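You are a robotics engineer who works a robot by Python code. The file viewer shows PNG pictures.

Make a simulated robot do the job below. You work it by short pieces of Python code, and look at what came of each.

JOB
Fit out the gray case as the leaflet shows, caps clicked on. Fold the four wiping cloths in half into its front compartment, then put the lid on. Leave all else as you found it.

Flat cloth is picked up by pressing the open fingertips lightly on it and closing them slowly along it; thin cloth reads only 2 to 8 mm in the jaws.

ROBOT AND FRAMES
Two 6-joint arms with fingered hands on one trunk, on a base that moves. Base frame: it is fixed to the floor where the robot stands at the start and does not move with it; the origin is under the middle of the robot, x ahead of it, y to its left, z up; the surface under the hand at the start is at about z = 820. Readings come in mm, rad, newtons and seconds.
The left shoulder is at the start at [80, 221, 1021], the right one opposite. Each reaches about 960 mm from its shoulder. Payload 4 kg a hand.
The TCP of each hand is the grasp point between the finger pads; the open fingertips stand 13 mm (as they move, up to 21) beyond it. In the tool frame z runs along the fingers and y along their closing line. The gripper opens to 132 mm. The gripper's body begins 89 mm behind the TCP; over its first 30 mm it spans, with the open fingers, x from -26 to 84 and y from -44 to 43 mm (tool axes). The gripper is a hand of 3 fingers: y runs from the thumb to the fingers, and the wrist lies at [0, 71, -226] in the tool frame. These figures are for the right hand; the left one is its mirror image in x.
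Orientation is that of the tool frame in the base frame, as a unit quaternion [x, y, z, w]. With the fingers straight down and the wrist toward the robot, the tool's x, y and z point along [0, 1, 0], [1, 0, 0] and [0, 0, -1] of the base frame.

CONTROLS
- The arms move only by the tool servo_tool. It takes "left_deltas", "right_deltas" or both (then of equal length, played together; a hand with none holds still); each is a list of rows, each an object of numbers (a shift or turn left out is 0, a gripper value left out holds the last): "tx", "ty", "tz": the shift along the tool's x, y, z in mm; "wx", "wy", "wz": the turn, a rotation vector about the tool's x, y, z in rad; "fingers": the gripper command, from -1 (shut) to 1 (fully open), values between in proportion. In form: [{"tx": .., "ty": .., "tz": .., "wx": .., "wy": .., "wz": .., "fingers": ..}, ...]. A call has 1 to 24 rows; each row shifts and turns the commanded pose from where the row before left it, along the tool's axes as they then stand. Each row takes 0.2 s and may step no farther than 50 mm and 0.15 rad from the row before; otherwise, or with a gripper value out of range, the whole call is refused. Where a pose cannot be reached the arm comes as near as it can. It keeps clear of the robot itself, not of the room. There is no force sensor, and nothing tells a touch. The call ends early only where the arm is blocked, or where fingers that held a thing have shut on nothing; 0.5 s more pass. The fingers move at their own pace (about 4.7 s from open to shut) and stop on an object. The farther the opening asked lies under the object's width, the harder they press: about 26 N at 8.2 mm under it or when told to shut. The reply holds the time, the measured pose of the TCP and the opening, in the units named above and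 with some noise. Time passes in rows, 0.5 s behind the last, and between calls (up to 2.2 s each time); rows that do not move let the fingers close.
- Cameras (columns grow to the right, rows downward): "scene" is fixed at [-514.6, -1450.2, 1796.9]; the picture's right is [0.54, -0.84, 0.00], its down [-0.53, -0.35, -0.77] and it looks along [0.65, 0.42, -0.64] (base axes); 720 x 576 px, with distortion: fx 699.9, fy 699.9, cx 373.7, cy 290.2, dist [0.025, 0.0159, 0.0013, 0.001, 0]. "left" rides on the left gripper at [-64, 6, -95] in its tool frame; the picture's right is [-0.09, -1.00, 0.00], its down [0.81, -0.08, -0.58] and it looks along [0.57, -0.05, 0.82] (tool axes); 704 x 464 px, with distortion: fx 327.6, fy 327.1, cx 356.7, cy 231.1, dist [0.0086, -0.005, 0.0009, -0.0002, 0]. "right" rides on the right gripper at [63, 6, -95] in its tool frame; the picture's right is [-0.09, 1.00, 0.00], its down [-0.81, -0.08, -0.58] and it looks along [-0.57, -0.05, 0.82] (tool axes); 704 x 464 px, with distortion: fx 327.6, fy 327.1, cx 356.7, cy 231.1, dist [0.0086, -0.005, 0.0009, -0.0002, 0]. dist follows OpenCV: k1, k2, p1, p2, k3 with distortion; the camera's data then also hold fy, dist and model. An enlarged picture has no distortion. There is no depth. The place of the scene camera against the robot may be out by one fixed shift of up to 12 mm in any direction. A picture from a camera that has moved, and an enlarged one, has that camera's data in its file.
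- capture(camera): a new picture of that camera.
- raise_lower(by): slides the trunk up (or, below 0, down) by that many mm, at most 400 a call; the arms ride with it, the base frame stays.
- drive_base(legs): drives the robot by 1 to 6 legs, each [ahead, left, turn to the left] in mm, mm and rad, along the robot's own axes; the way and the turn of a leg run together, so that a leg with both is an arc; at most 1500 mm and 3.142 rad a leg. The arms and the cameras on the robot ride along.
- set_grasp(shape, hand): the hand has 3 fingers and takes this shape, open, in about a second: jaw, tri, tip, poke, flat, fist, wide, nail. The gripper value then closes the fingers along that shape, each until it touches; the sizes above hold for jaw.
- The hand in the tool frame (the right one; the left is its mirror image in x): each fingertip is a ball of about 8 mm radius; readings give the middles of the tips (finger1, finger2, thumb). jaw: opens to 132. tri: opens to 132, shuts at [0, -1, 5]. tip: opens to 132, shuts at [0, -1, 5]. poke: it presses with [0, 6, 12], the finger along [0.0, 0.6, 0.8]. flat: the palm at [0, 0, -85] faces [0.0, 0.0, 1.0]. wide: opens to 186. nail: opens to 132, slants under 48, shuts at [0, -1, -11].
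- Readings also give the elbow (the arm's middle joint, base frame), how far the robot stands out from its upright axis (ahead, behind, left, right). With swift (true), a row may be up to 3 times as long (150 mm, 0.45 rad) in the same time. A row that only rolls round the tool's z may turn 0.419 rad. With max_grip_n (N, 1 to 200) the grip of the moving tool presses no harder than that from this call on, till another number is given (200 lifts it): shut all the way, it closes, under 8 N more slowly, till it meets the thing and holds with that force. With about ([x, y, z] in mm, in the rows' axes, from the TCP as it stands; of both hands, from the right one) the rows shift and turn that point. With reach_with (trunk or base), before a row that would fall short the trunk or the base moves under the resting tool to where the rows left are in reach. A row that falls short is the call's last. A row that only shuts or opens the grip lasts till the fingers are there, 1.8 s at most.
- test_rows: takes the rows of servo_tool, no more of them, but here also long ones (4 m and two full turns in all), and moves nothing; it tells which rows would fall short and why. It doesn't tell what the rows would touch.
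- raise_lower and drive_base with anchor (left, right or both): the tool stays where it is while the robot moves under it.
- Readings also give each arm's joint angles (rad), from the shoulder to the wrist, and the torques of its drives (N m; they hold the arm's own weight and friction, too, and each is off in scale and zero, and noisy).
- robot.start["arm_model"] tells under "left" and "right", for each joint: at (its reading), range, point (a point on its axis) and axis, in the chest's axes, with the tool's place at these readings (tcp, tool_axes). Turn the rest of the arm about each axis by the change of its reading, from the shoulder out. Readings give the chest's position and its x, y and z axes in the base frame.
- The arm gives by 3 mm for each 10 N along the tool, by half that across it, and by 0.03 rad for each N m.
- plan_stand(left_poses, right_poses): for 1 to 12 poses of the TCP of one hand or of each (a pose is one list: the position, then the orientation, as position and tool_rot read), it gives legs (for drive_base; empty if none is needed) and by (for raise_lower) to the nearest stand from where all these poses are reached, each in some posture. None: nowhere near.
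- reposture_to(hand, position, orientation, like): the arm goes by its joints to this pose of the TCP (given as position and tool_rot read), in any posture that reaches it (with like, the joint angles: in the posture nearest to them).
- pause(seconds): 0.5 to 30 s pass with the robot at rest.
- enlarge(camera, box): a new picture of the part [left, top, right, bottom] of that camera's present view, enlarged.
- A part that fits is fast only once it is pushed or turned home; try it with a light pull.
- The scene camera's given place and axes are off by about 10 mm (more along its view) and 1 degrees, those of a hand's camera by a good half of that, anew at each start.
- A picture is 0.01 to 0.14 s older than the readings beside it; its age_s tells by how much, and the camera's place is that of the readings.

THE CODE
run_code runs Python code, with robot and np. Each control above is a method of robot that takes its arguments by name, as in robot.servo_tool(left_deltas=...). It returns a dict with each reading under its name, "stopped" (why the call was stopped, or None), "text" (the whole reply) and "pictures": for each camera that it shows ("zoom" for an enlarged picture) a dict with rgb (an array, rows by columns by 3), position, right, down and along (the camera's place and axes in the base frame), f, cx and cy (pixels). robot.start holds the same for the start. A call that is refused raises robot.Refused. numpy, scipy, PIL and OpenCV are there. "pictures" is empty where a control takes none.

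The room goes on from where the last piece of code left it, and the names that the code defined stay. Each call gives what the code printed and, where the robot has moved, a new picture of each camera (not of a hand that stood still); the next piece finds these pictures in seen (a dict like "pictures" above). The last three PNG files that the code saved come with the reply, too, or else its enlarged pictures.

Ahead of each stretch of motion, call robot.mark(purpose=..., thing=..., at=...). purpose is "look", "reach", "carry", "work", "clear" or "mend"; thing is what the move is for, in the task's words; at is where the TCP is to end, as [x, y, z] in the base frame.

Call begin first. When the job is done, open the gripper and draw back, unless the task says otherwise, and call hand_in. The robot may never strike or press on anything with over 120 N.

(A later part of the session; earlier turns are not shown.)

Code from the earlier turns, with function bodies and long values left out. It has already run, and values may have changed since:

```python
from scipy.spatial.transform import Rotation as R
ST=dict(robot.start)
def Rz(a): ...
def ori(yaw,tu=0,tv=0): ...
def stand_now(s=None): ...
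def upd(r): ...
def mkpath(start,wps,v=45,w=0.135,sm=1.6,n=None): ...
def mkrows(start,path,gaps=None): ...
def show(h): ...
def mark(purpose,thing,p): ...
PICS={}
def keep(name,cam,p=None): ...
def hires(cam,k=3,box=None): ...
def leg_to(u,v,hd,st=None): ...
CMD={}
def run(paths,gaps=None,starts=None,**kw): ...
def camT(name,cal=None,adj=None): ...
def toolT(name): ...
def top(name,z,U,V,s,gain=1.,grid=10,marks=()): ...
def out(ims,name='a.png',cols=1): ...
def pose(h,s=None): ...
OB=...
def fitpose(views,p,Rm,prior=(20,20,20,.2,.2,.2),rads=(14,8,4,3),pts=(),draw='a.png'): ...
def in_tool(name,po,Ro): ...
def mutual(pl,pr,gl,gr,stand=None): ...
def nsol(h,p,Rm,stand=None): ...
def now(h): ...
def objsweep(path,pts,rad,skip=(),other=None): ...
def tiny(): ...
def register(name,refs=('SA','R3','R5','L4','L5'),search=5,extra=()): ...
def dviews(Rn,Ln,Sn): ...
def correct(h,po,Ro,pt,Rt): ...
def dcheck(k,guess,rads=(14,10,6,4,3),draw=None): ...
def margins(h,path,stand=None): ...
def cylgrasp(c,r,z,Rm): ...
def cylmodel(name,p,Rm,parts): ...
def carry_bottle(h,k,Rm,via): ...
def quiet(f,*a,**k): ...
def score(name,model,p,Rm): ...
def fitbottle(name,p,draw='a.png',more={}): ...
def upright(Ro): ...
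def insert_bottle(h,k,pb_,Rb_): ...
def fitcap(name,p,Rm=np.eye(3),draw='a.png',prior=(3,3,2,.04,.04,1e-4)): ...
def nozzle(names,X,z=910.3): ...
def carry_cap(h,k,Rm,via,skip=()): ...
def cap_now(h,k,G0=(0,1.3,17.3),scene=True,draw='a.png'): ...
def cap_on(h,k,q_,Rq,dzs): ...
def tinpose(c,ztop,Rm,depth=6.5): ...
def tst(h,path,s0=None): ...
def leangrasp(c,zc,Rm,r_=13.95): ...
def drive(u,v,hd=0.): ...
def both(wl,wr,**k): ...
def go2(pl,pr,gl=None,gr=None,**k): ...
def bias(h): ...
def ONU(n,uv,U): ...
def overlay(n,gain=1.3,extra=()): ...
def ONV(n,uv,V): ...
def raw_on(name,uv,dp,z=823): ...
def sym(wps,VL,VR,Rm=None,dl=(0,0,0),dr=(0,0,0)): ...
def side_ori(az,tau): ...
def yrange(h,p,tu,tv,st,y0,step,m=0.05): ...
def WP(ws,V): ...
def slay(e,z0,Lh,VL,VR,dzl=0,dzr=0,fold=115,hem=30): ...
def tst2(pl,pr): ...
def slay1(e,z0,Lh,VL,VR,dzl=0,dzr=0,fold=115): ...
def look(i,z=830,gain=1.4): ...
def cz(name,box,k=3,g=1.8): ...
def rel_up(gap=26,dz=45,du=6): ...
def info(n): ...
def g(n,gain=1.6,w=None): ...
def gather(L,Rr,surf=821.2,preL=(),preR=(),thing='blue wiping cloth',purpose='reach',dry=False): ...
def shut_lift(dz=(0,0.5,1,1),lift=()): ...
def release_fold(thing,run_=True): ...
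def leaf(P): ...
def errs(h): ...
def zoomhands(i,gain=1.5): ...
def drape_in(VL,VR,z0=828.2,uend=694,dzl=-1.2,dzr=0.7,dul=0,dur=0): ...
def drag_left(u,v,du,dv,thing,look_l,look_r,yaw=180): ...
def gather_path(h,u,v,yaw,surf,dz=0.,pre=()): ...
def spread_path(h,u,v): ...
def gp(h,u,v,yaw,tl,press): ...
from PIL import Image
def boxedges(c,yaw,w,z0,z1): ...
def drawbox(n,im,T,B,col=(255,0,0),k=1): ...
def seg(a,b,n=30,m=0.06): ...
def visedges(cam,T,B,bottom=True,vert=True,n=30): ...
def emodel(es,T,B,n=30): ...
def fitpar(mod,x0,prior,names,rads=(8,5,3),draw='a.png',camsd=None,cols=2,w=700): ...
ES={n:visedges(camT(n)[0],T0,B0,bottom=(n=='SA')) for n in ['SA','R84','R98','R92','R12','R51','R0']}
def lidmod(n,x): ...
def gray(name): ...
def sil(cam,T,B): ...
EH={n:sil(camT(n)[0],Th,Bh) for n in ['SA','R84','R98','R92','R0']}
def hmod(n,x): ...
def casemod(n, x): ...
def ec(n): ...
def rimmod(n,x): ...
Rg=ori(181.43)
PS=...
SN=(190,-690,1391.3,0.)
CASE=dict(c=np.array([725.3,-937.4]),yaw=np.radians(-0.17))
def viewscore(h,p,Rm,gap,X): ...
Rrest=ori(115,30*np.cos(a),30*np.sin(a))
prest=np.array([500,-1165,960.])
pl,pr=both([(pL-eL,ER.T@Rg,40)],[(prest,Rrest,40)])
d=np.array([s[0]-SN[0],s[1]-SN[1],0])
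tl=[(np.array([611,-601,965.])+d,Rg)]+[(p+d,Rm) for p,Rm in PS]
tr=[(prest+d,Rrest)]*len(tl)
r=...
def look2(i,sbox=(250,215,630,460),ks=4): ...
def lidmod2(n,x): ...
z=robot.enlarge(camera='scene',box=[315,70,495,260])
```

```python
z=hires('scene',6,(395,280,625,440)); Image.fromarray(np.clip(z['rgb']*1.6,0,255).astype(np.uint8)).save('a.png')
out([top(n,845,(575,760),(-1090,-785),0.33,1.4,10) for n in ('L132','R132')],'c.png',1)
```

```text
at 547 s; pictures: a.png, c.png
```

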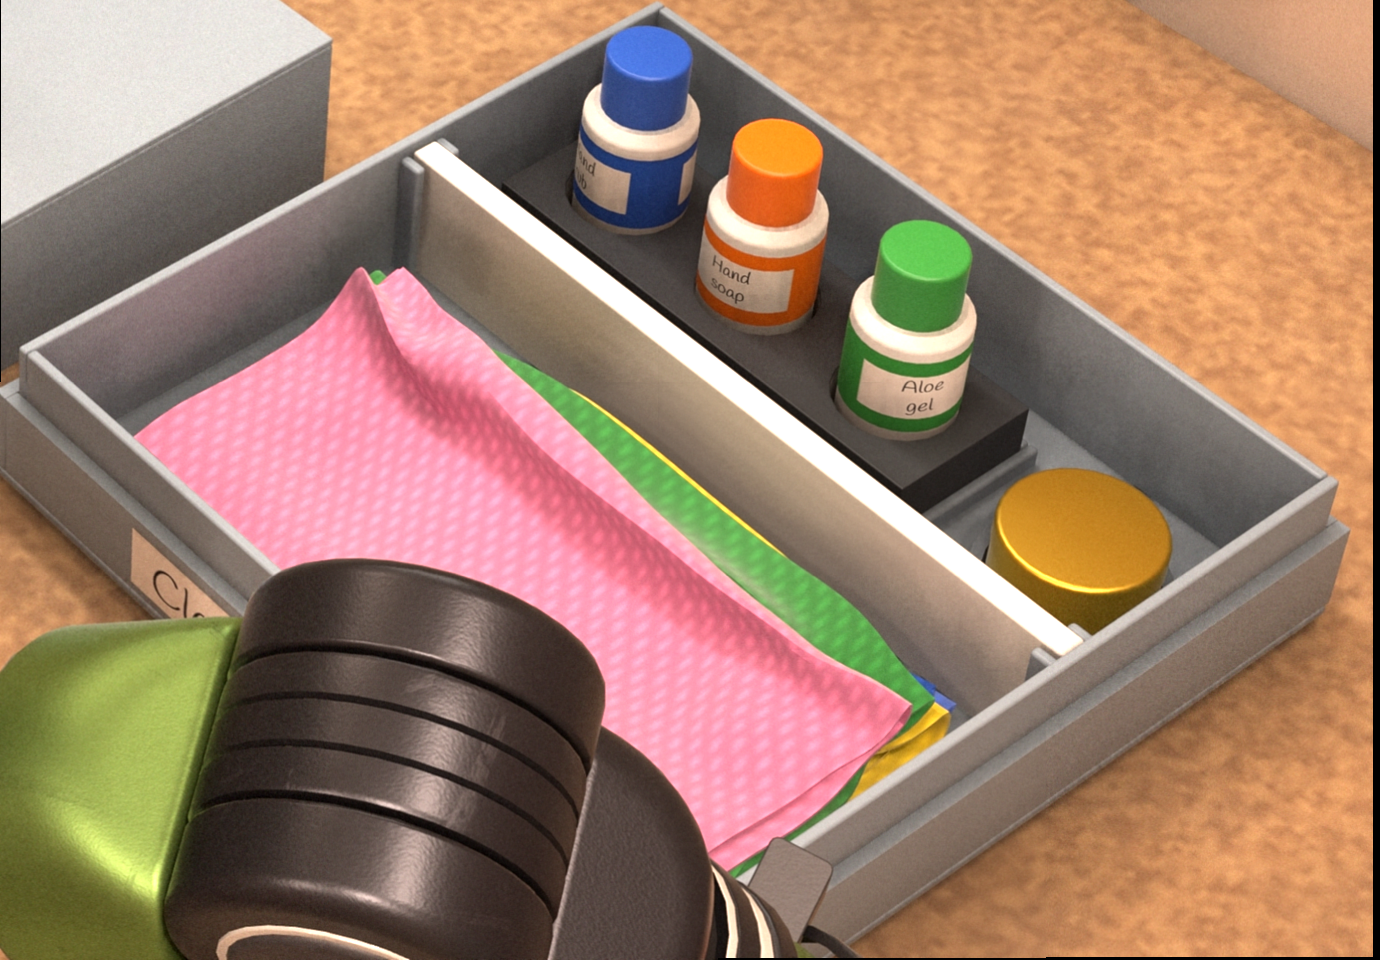

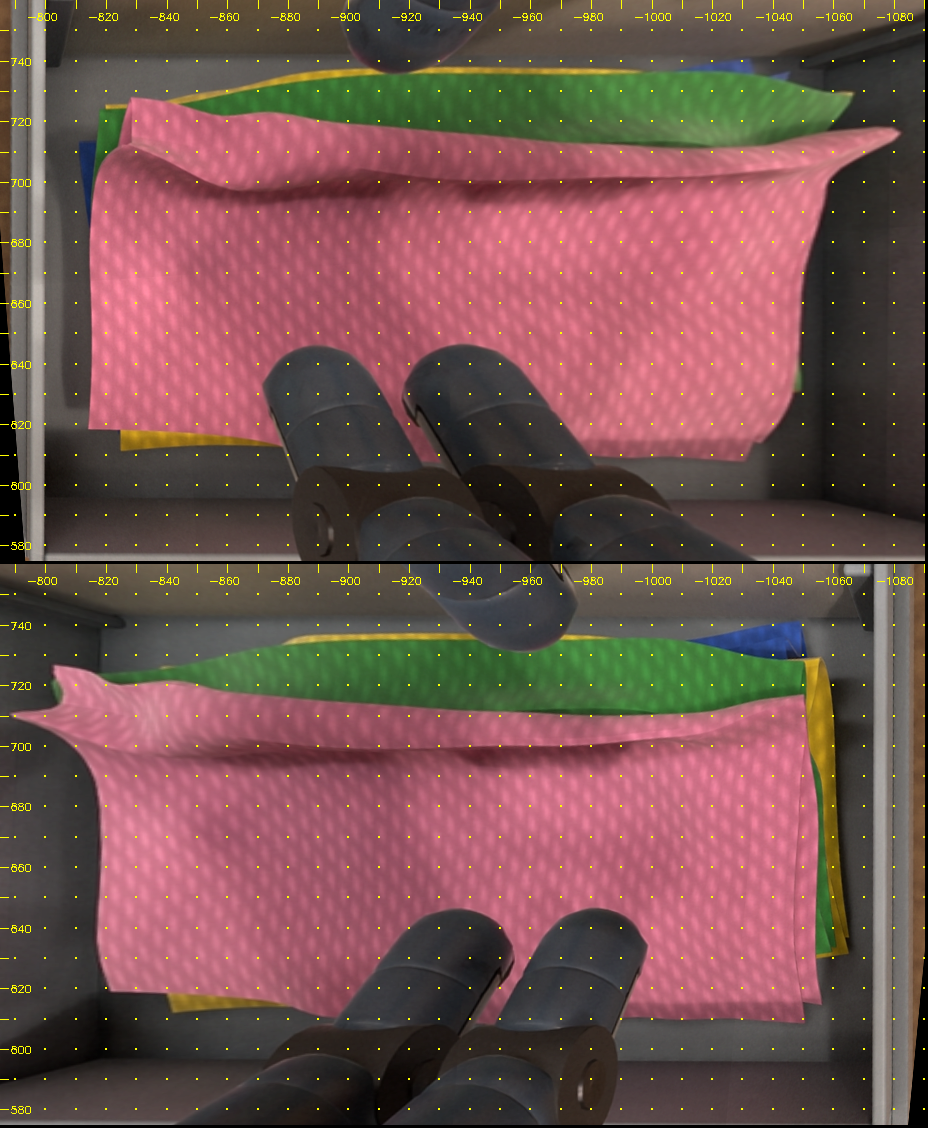

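```python
def tocmd(h,p,Rm):
    e,E=errs(h); return np.array(p,float)-e,E.T@Rm
Rg=ori(181.41); pg=np.array([611.2,-601.9,902.5])
c1=tocmd('left',pg+[0,0,28],Rg); c2=tocmd('left',pg,Rg)
path=mkpath(CMD['left'],[(c1[0],c1[1],22),(c2[0],c2[1],14)])
print(tst('left',path),len(path))
mark('reach','lid',pg)
r=run({'left':path},{'left':list(np.linspace(40,30,len(path)))},{'left':CMD['left']},max_grip_n=22)
p,Rm=pose('left'); print(p-pg)
if not r.get('stopped') and np.abs(p-pg).max()<2.0:
    r=upd(robot.servo_tool(left_deltas=[dict(fingers=-1),dict(fingers=-1)],max_grip_n=22)); show('left'); print(ST['left_fingertips'],ST['left_joint torques'])
```

```text
(True, 'every row is in reach') 6
left p [ 612.2 -601.2  902.4] yaw -178.40 z [ 0.003  0.001 -1.   ] gap 31.1 q [-0.463, -0.178, 0.0, 2.192, -0.314, -1.384, -2.693]
   err [0.7 1.9 1.1] [ 0.62 -1.1   0.08] t 548.2
[ 1.041  0.736 -0.129]
left p [ 612.3 -601.1  901.8] yaw -178.56 z [ 0.  0. -1.] gap 16.4 q [-0.463, -0.178, 0.0, 2.19, -0.312, -1.384, -2.695]
[[-11.6, 15.5, 4.7], [11.7, 15.3, 4.2], [0.0, -14.2, 3.1]] [0.01, 6.86, 0.21, 10.67, -0.31, 0.42, -0.27]
at 550 s; pictures: scene, left
```

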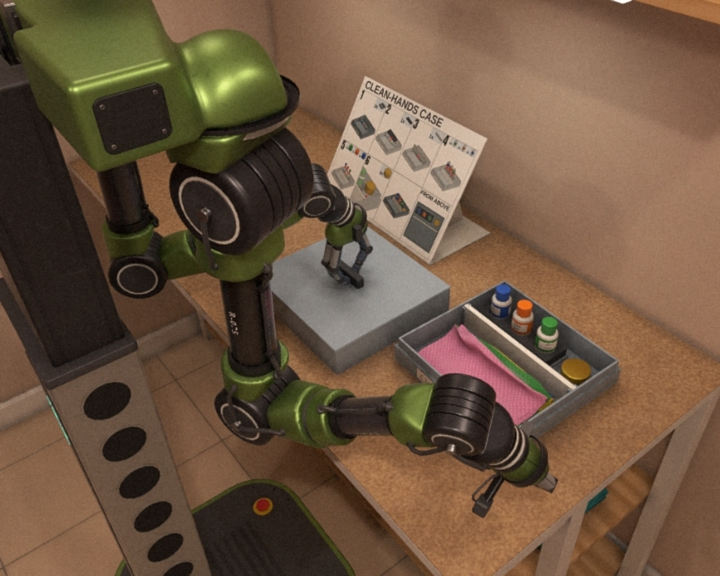

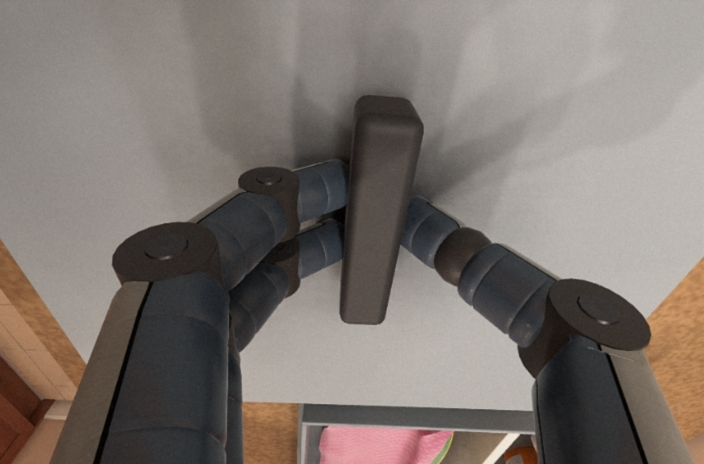

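```python
look2(134)
ES['L134']=[('T',0),('T',1),('T',3)]
x2=fitpar(lidmod2,[611.5,-602,1.43,887.6],[5,5,2,2],['L134'],rads=(8,5,3),draw=None)
tq0=np.array(ST['left_joint torques'])
c=CMD['left']; path=mkpath(c,[(c[0]+[0,0,12],c[1],7),(c[0]+[3,-8,122],c[1],20)])
print(tst('left',path),len(path))
mark('carry','lid',(725.3,-937.4,940))
r=run({'left':path},None,{'left':CMD['left']}); print(ST['left_fingertips'],ST['left_joint torques'])
look2(135)
```

```text
x [ 611.77 -602.39    1.34  888.  ] 
sd [0.21 0.29 0.21 0.1 ] n 46 med 0.05
(True, 'every row is in reach') 9
left p [ 613.5 -609.5 1024.7] yaw -178.56 z [ 0.003  0.001 -1.   ] gap 16.0 q [-0.487, 0.026, 0.0, 2.4, -0.33, -1.78, -2.805]
   err [-1.1  1.5  1.4] [ 0.62 -1.1  -0.08] t 553.3
[[-11.6, 15.5, 4.7], [11.7, 16.1, 5.1], [0.0, -14.2, 3.1]] [0.24, 9.42, 0.11, 9.22, -0.24, 0.75, -0.14]
at 553 s; pictures: scene, left, 2967_zoom.png, 2968_zoom.png, 2969_zoom.png
```

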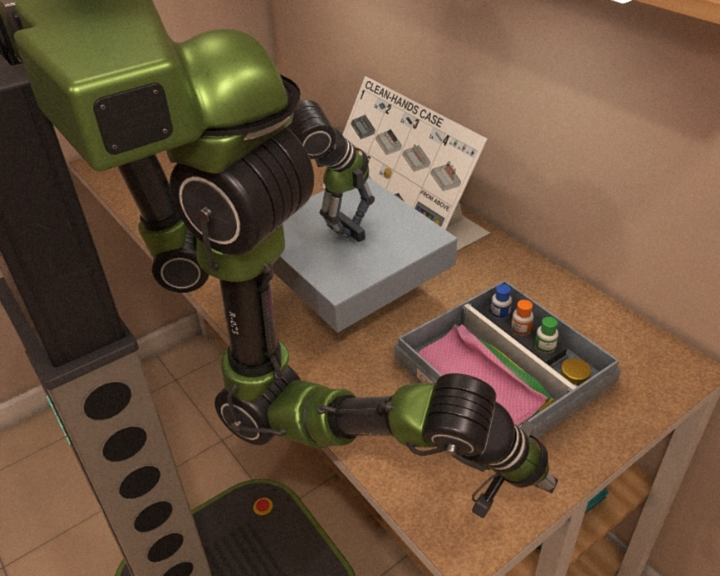

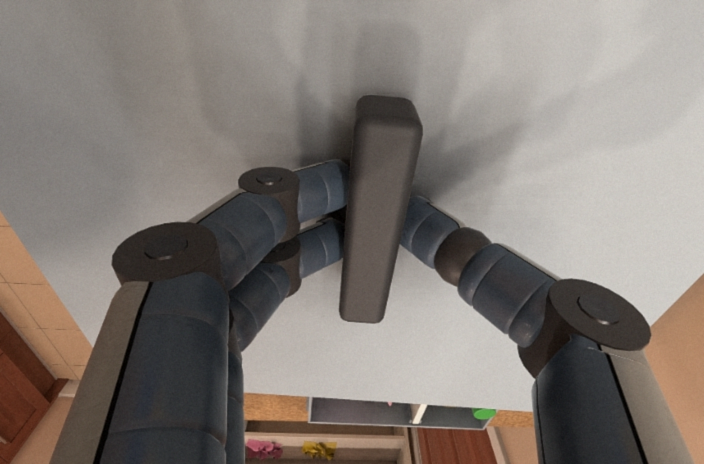

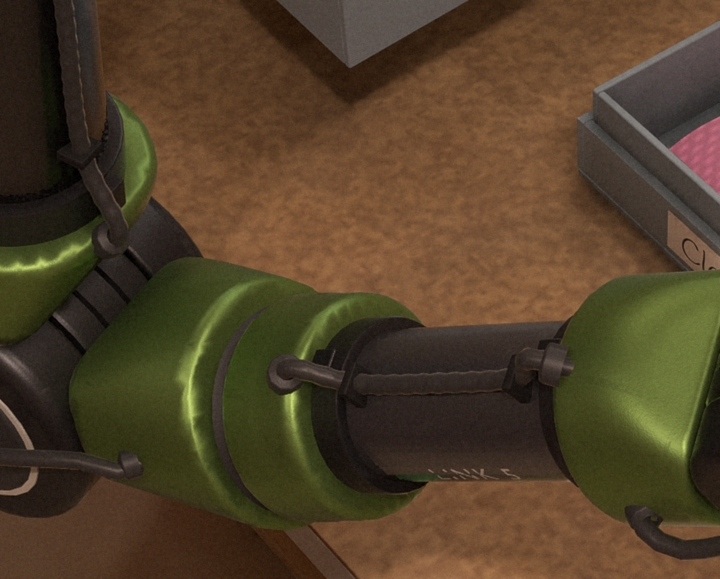

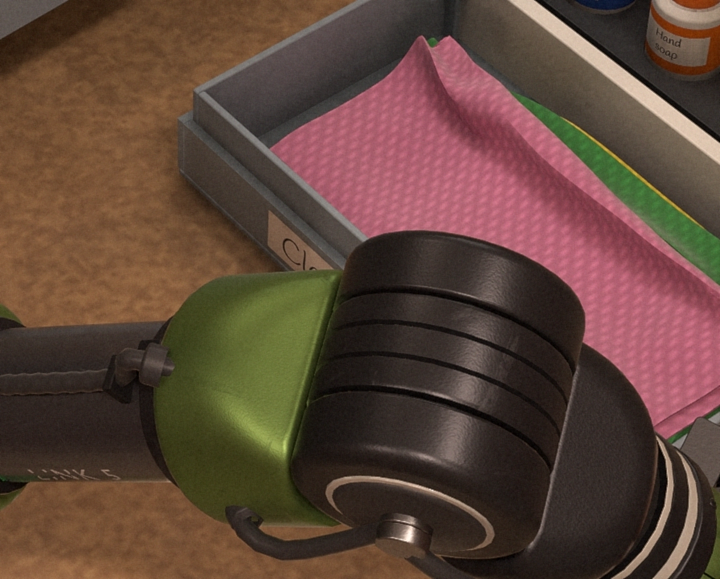

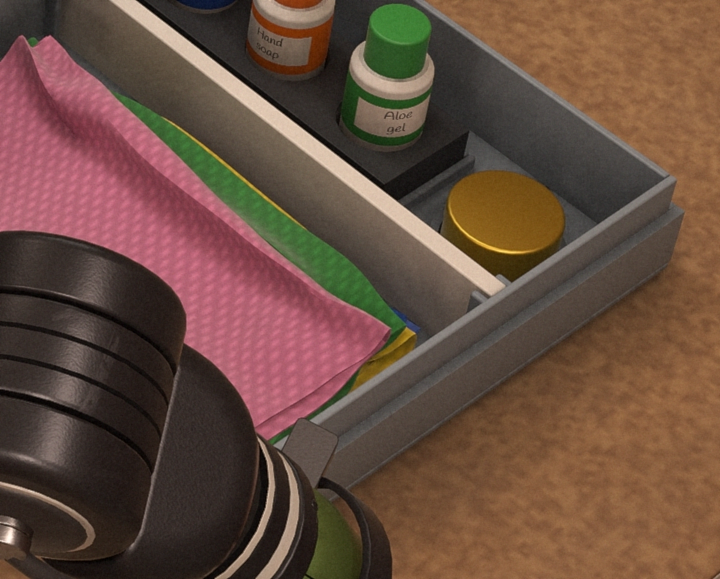

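```python
HL=66.3
To,Bo=boxedges((0,0),0,(288,298),0,HL)   # lid frame: origin at the middle of its lower opening
def lidviews(names,p,A):
    v={}
    for n in names:
        t=A.T@(camT(n)[0]-p)
        if n[0]=='L': es=[('T',0),('T',1),('T',3)]
        else: es=visedges(t,To,Bo)
        v[n]=emodel(es,To,Bo,40)
    return v
p4,R4=toolT('L134'); LIN0=in_tool('L134',np.array([x2[0],x2[1],x2[3]-HL]),Rz(np.radians(1.4)))
p5,R5=toolT('L135'); po=p5+R5@LIN0[0]; Ao=R5@LIN0[1]; print(po,np.degrees(R.from_matrix(Ao).as_rotvec()))
po1,Ao1=fitpose(lidviews(['L135','S135'],po,Ao),po,Ao,prior=(3,3,3,.03,.03,.03),rads=(10,6,3))
print(np.degrees(R.from_matrix(Ao1).as_rotvec()))
out([g('R133',1.8)],'b.png')
```

```text
[ 612.911 -610.759  944.787] [ 0.008 -0.103  1.387]
pose [ 614.33 -608.34  945.57] turn [ 1.5  -1.86  0.04] sd [0.11 0.08 0.13] [0.05 0.03 0.04] n 216 med 0.18
[ 1.485 -1.985  1.43 ]
at 553 s; pictures: a.png, b.png
```

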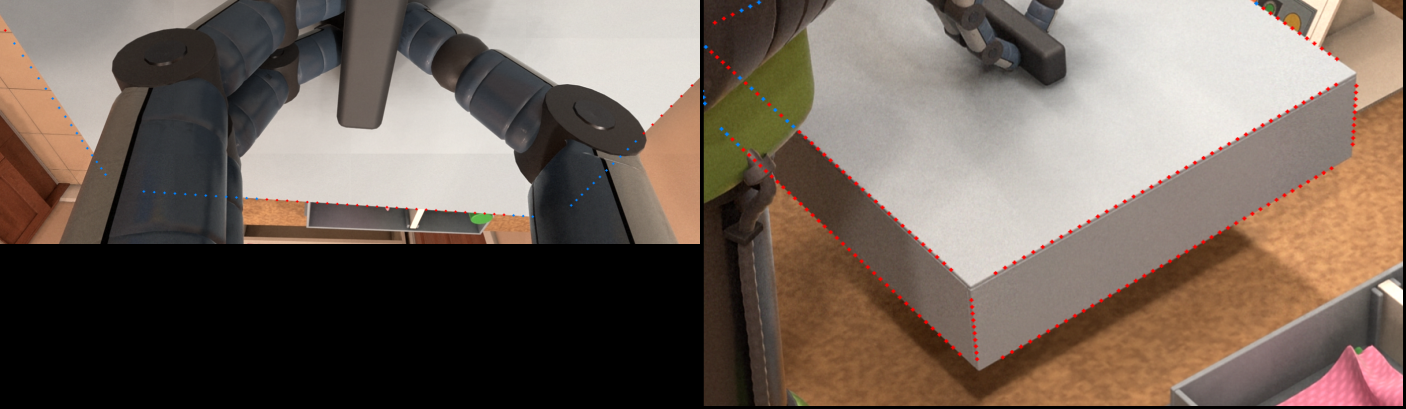

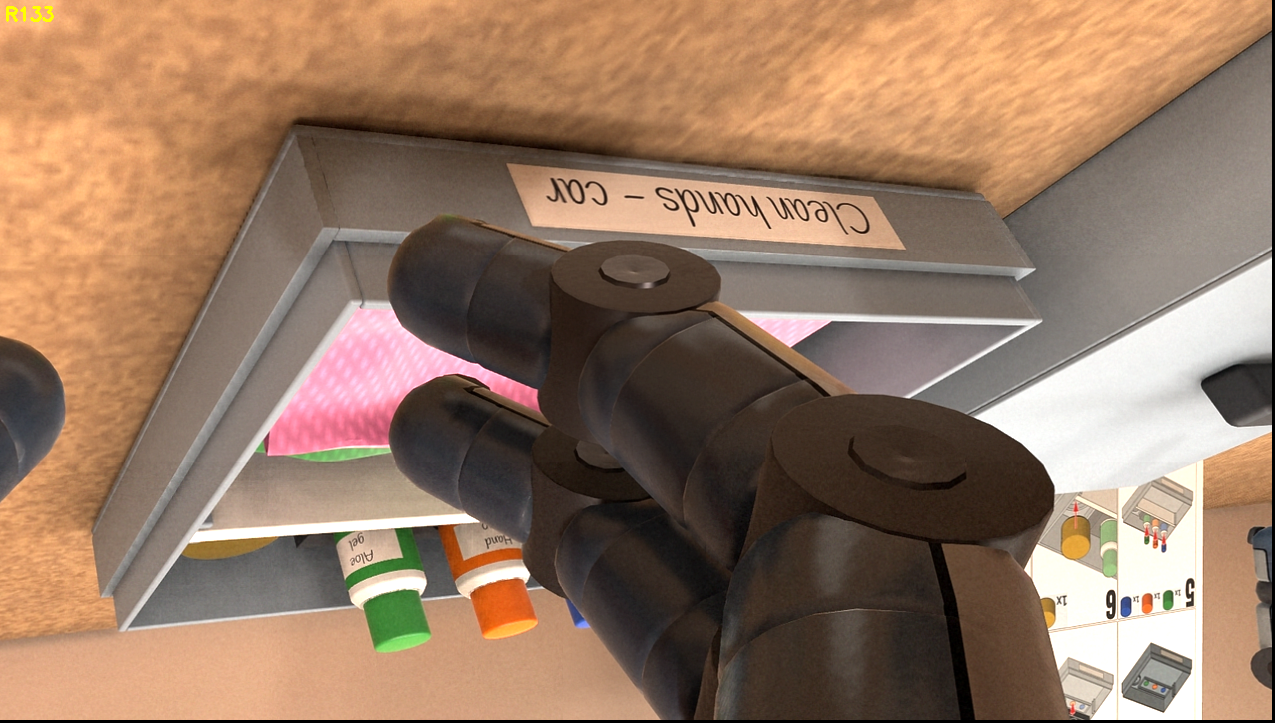

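```python
Ac=Rz(CASE['yaw']); pc=np.r_[CASE['c'],0]
LIN=in_tool('L135',po1,Ao1)
w0=correct('left',po1,Ao1,np.array([655,-770,945.]),Ac)
w1=correct('left',po1,Ao1,pc+[0,0,941],Ac); w2=correct('left',po1,Ao1,pc+[0,0,891],Ac)
path=mkpath(CMD['left'],[(w0[0],w0[1],30),(w1[0],w1[1],30),(w2[0],w2[1],13)],sm=2.2)
print(tst('left',path),len(path),margins('left',path)); mutual(path,[CMD['right']],17,41)
ptsL=np.vstack([emodel([('B',i) for i in range(4)],To,Bo,60)[:,:3],emodel([('T',i) for i in range(4)],To,Bo,30)[:,:3]])@LIN[1].T+LIN[0]
e,E=errs('left'); objsweep([(p+e,E@Rm) for p,Rm in path],ptsL,0,skip=('lid','handle'),other=('right',[pose('right')],41))
print([k for k in ('gb','gbn','ob','obn','bb','bbn')], OB['bbn'](np.array([[810,-850,940.]])),OB['gbn'](np.array([[810,-960,940.]])))
```

```text
(True, 'every row is in reach') 18 0.2
mutual (160.9, 'elbow', 'upper', 13)
object clearance [(10.7, 'wF', 17), (10.8, 'wR', 17), (10.9, 'wB', 17), (11.2, 'wL', 17), (16.4, 'div', 17), (26.2, 'gbn', 8)]
['gb', 'gbn', 'ob', 'obn', 'bb', 'bbn'] [23.] [23.]
at 553 s; pictures: scene
```

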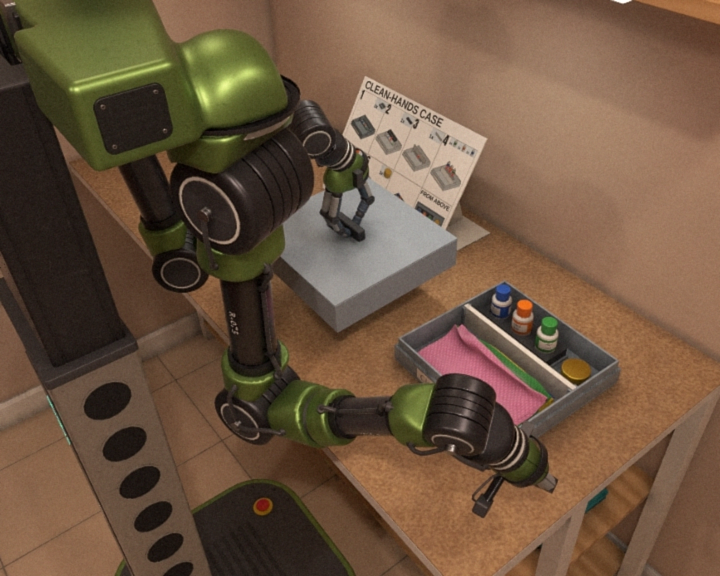

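```python
mark('carry','lid',(725.3,-937.4,940))
r=run({'left':path},None,{'left':CMD['left']}); print(ST['left_fingertips'],ST['left_joint torques'])
def look3(i):
    keep('L%d'%i,'left',hires('left',2)); keep('R%d'%i,'right',hires('right',4,(285,100,690,345))); keep('S%d'%i,'scene',hires('scene',6,(385,235,635,460)))
look3(136)
p6,R6=toolT('L136'); po=p6+R6@LIN[0]; Ao=R6@LIN[1]; print(po,np.degrees(R.from_matrix(Ao).as_rotvec()))
po2,Ao2=fitpose(lidviews(['L136','S136','R136'],po,Ao),po,Ao,prior=(3,3,3,.03,.03,.03),rads=(14,8,5,3))
print(np.degrees(R.from_matrix(Ao2).as_rotvec()))
out([g('R136',1.8,1400)[::-1,::-1]],'b.png'); out([g('S136',1.6,1300)],'c.png')
```

```text
left p [ 728.2 -935.7  968.9] yaw -179.98 z [-0.036 -0.026 -0.999] gap 15.7 q [-0.867, 0.675, 0.0, 1.227, -0.478, -1.433, -2.313]
   err [-0.1  2.3  0.2] [ 0.53 -0.92  0.12] t 558.0
[[-12.2, 14.8, 5.0], [12.1, 14.0, 4.3], [0.0, -14.2, 3.1]] [-0.92, 26.68, -0.3, 11.46, -0.5, 0.34, -0.21]
[ 726.053 -936.741  889.759] [-0.071  0.131 -0.08 ]
pose [ 726.07 -936.88  887.38] turn [-0.85  1.42  0.29] sd [0.07 0.05 0.06] [0.02 0.02 0.02] n 342 med 0.32
[-0.923  1.55   0.21 ]
at 558 s; pictures: scene, left, a.png, b.png, c.png
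```

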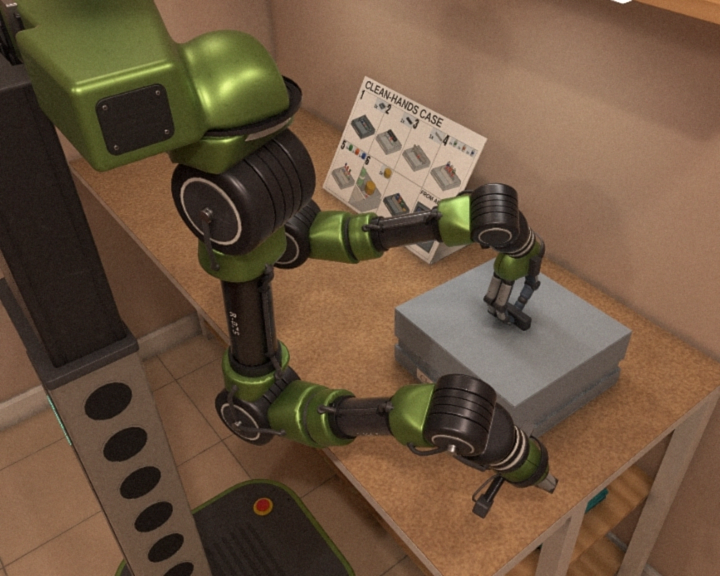

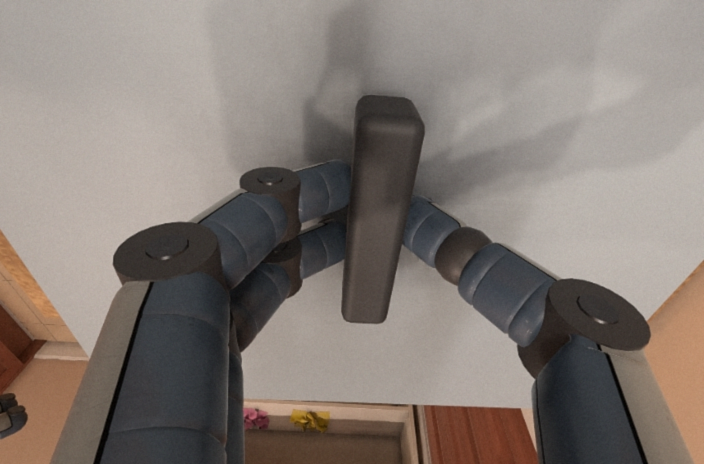

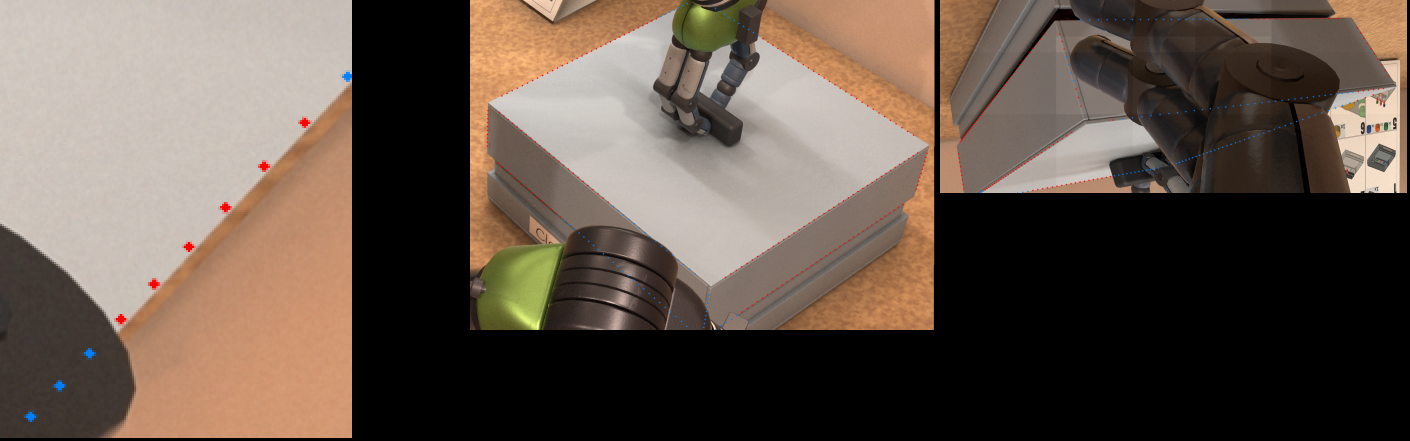

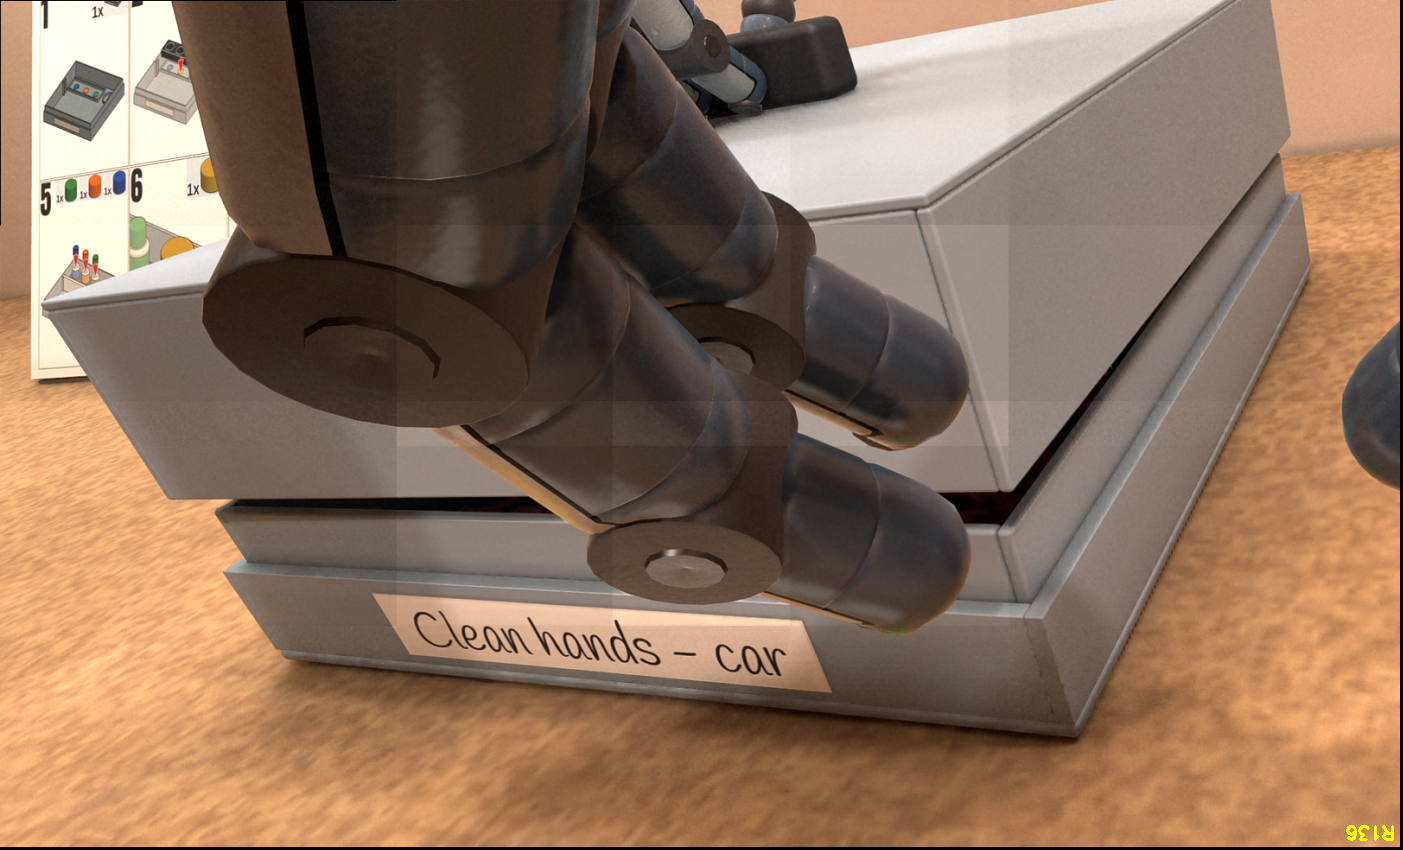

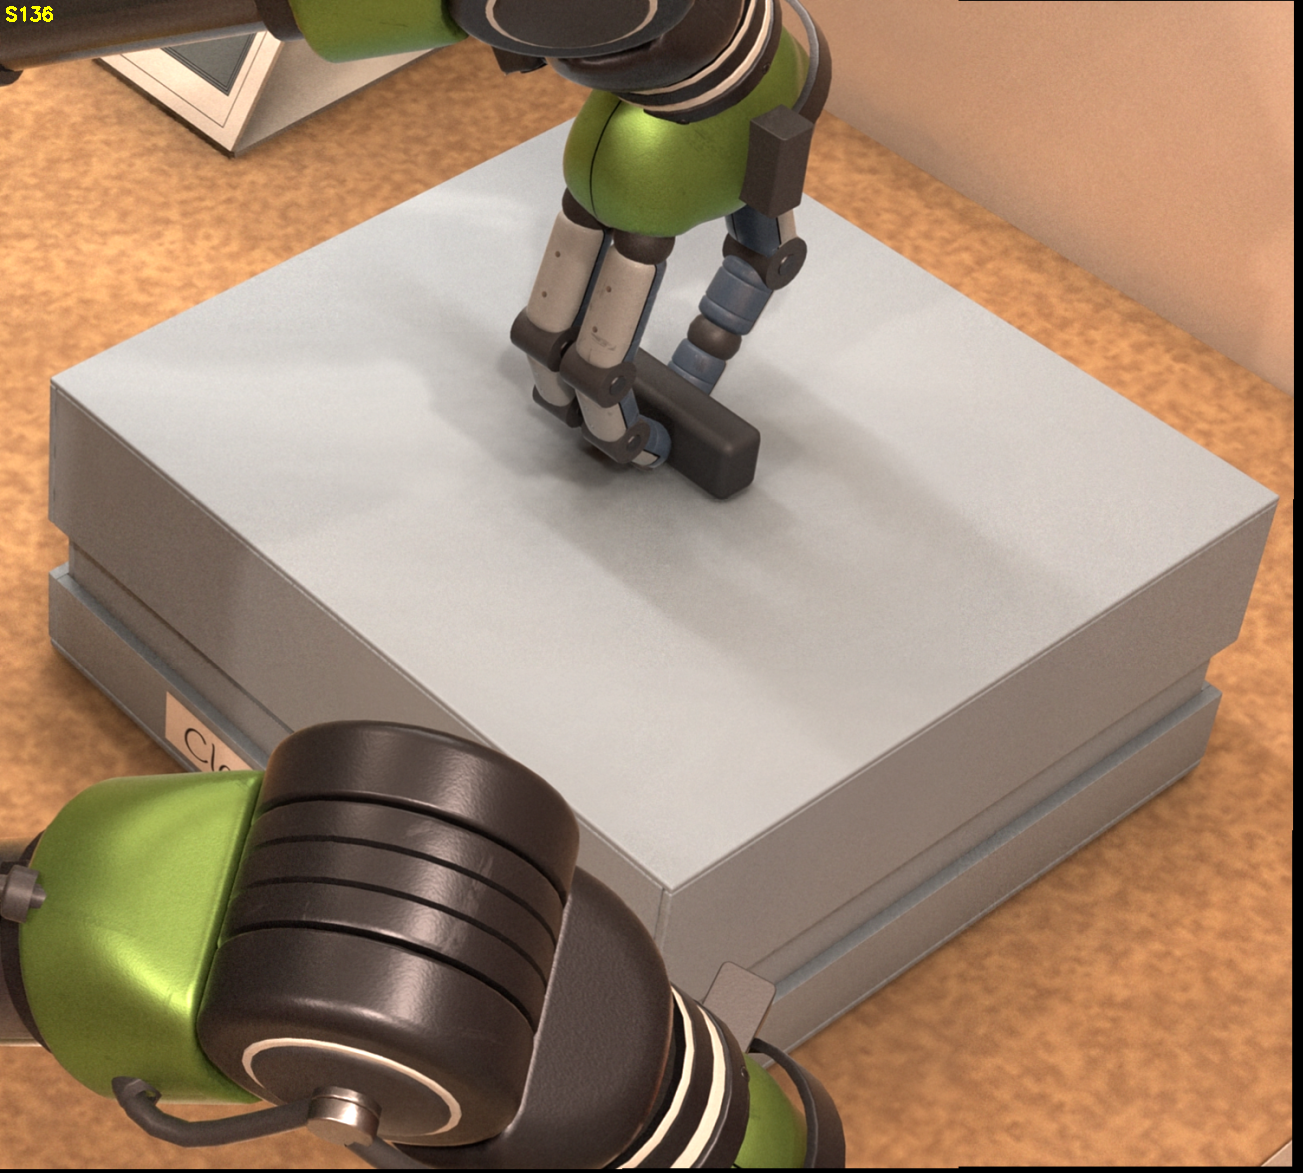

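```python
def casepts(x=(278,288,881,288,298,859),full=False):
    T,B=boxedges(CASE['c'],CASE['yaw'],x[0:2],x[5],x[2]); T2,B2=boxedges(CASE['c'],CASE['yaw'],x[3:5],821.2,x[5])
    o=[seg(T[1],B[1],8,.2),seg(T[3],B[3],8,.2),seg(T2[1],B2[1],12,.15),seg(T2[3],B2[3],12,.15),seg(T2[0],T2[1],30),seg(T2[3],T2[0],30),seg(B2[0],B2[1],30),seg(B2[3],B2[0],30)]
    if full: o+=[seg(T[1],T[2],30),seg(T[2],T[3],30),seg(T[0],T[1],30),seg(T[3],T[0],30)]
    return np.vstack(o)
keep('S133b','scene',PICS['S133']['pic']); PICS['S133b']['st']=PICS['S133']['st']
xk=fitpar(lambda n,x:casepts(x,True),[278,288,881,288,298,859],[.5,.5,.5,1,1,2],['R133','S133'],rads=(6,4,3,2),camsd={'R133':[1,1,1,2,2,2],'S133':[1,1,1,1,1,1]},cols=1,w=1300)
```

```text
x [274.58 288.27 876.94 285.11 298.35 857.05] 
sd [0.45 0.37 0.28 0.51 0.43 0.21] n 409 med 0.26
R133 [-1.77 -1.66  2.96  0.4   2.33  1.63]
S133 [ 0.24  0.14  0.06 -1.69  0.47 -0.64]
at 558 s; pictures: a.png
```

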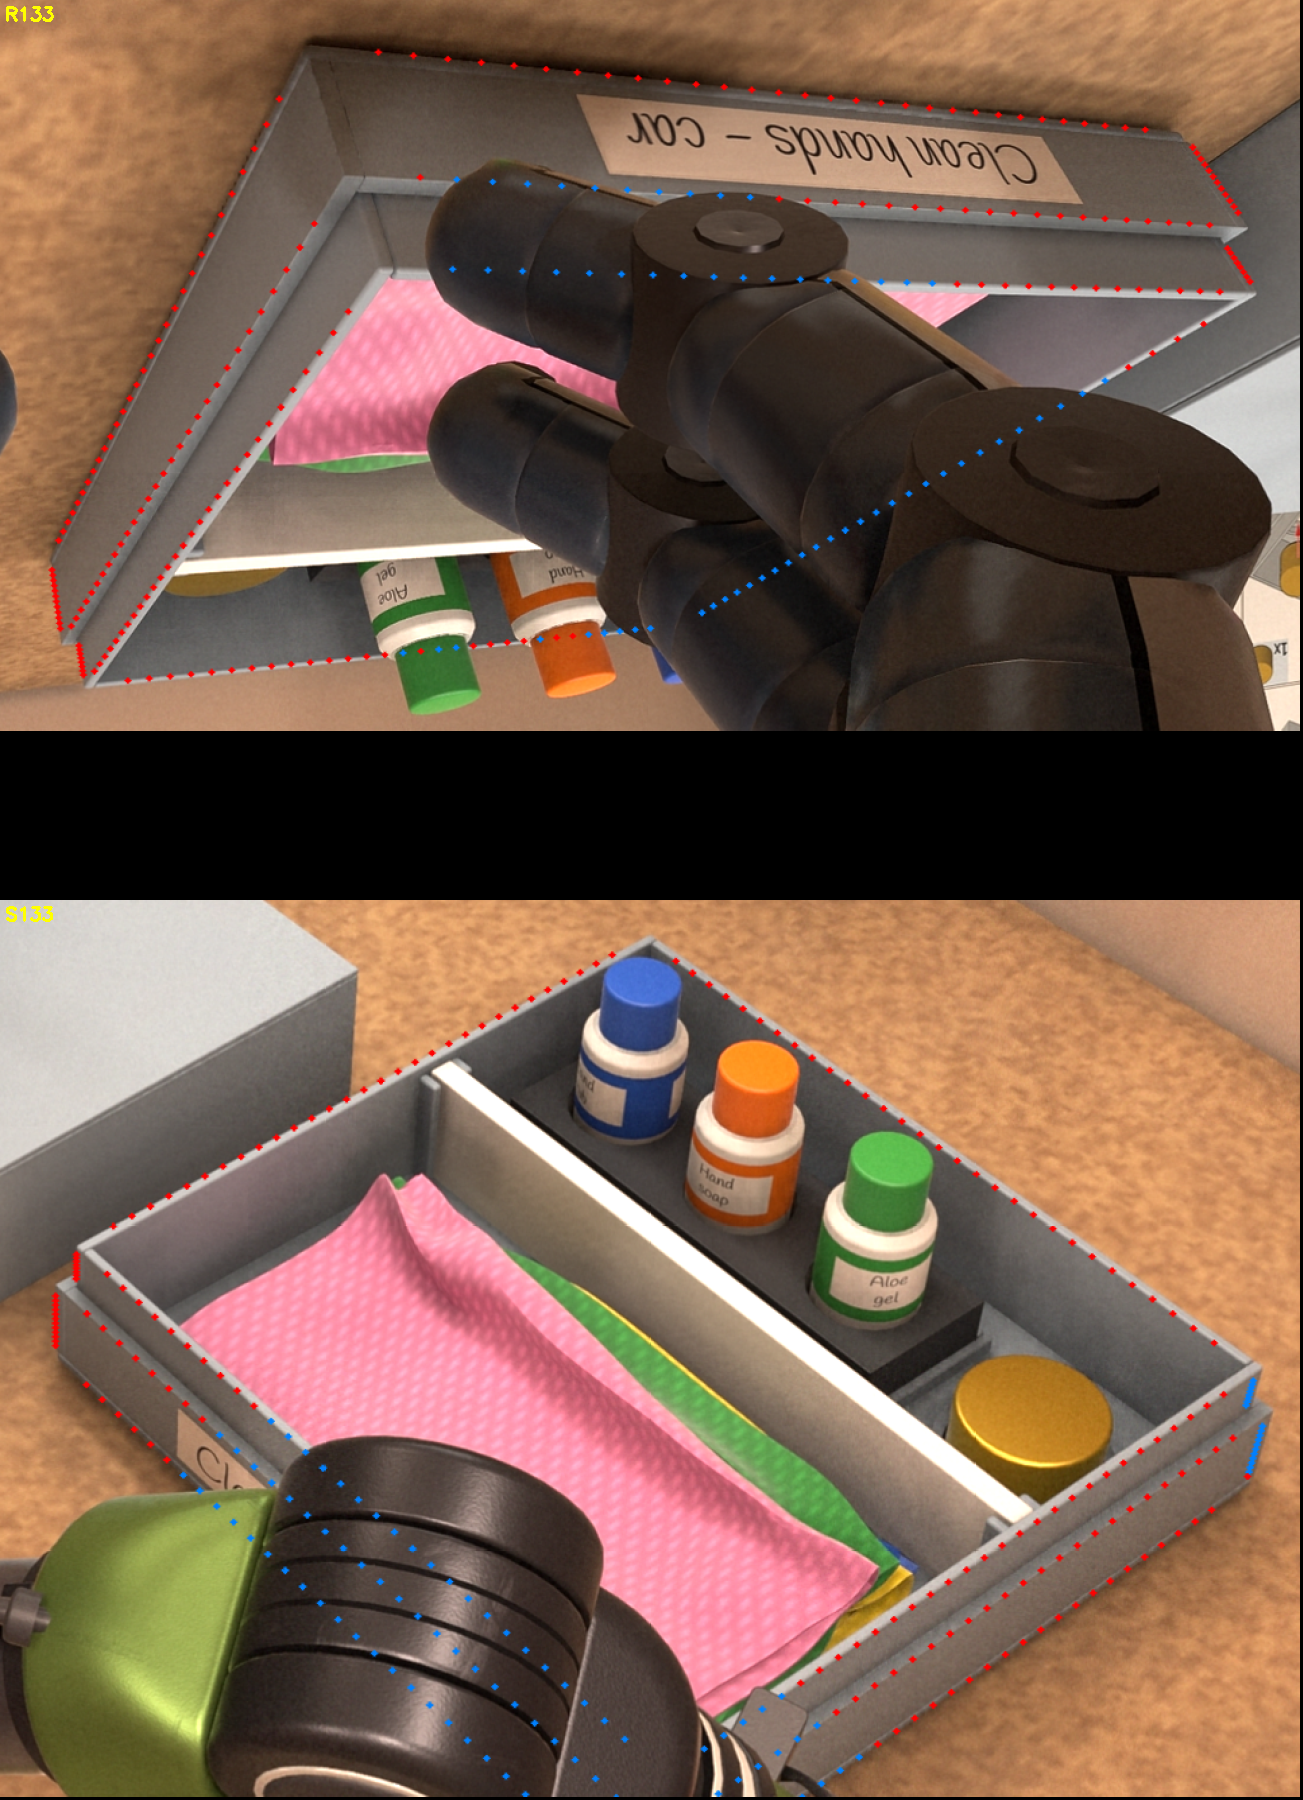

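```python
def casepts(x=(278,288,881,288,298,859,824),full=False,ins=0.6):
    T,B=boxedges(CASE['c'],CASE['yaw'],x[0:2],x[5],x[2]); T2,B2=boxedges(CASE['c'],CASE['yaw'],x[3:5],x[6],x[5])
    Tv,Bv=boxedges(CASE['c'],CASE['yaw'],np.array(x[0:2])-ins,x[5],x[2]); T2v,B2v=boxedges(CASE['c'],CASE['yaw'],np.array(x[3:5])-ins,x[6],x[5])
    o=[seg(Tv[1],Bv[1],8,.2),seg(Tv[3],Bv[3],8,.2),seg(T2v[1],B2v[1],12,.15),seg(T2v[3],B2v[3],12,.15),seg(T2[0],T2[1],30),seg(T2[3],T2[0],30),seg(B2[0],B2[1],30),seg(B2[3],B2[0],30)]
    if full: o+=[seg(T[1],T[2],30),seg(T[2],T[3],30),seg(T[0],T[1],30),seg(T[3],T[0],30)]
    return np.vstack(o)
xk=fitpar(lambda n,x:casepts(x,True),[278,288,881,288,298,859,824],[.3,.3,.3,.5,.5,2,2],['R133','S133'],rads=(4,3,2),camsd={'R133':[1,1,1,2,2,2],'S133':[1,1,1,1,1,1]},cols=1,w=1300)
```

```text
x [277.94 287.88 880.96 288.46 298.18 861.28 825.51] 
sd [0.27 0.29 0.31 0.41 0.34 0.38 0.41] n 434 med 0.29
R133 [ 0.06  0.21 -0.19 -2.91  0.86  0.54]
S133 [ 0.04  0.29 -0.09 -0.04 -0.05 -0.34]
at 558 s; pictures: a.png
```

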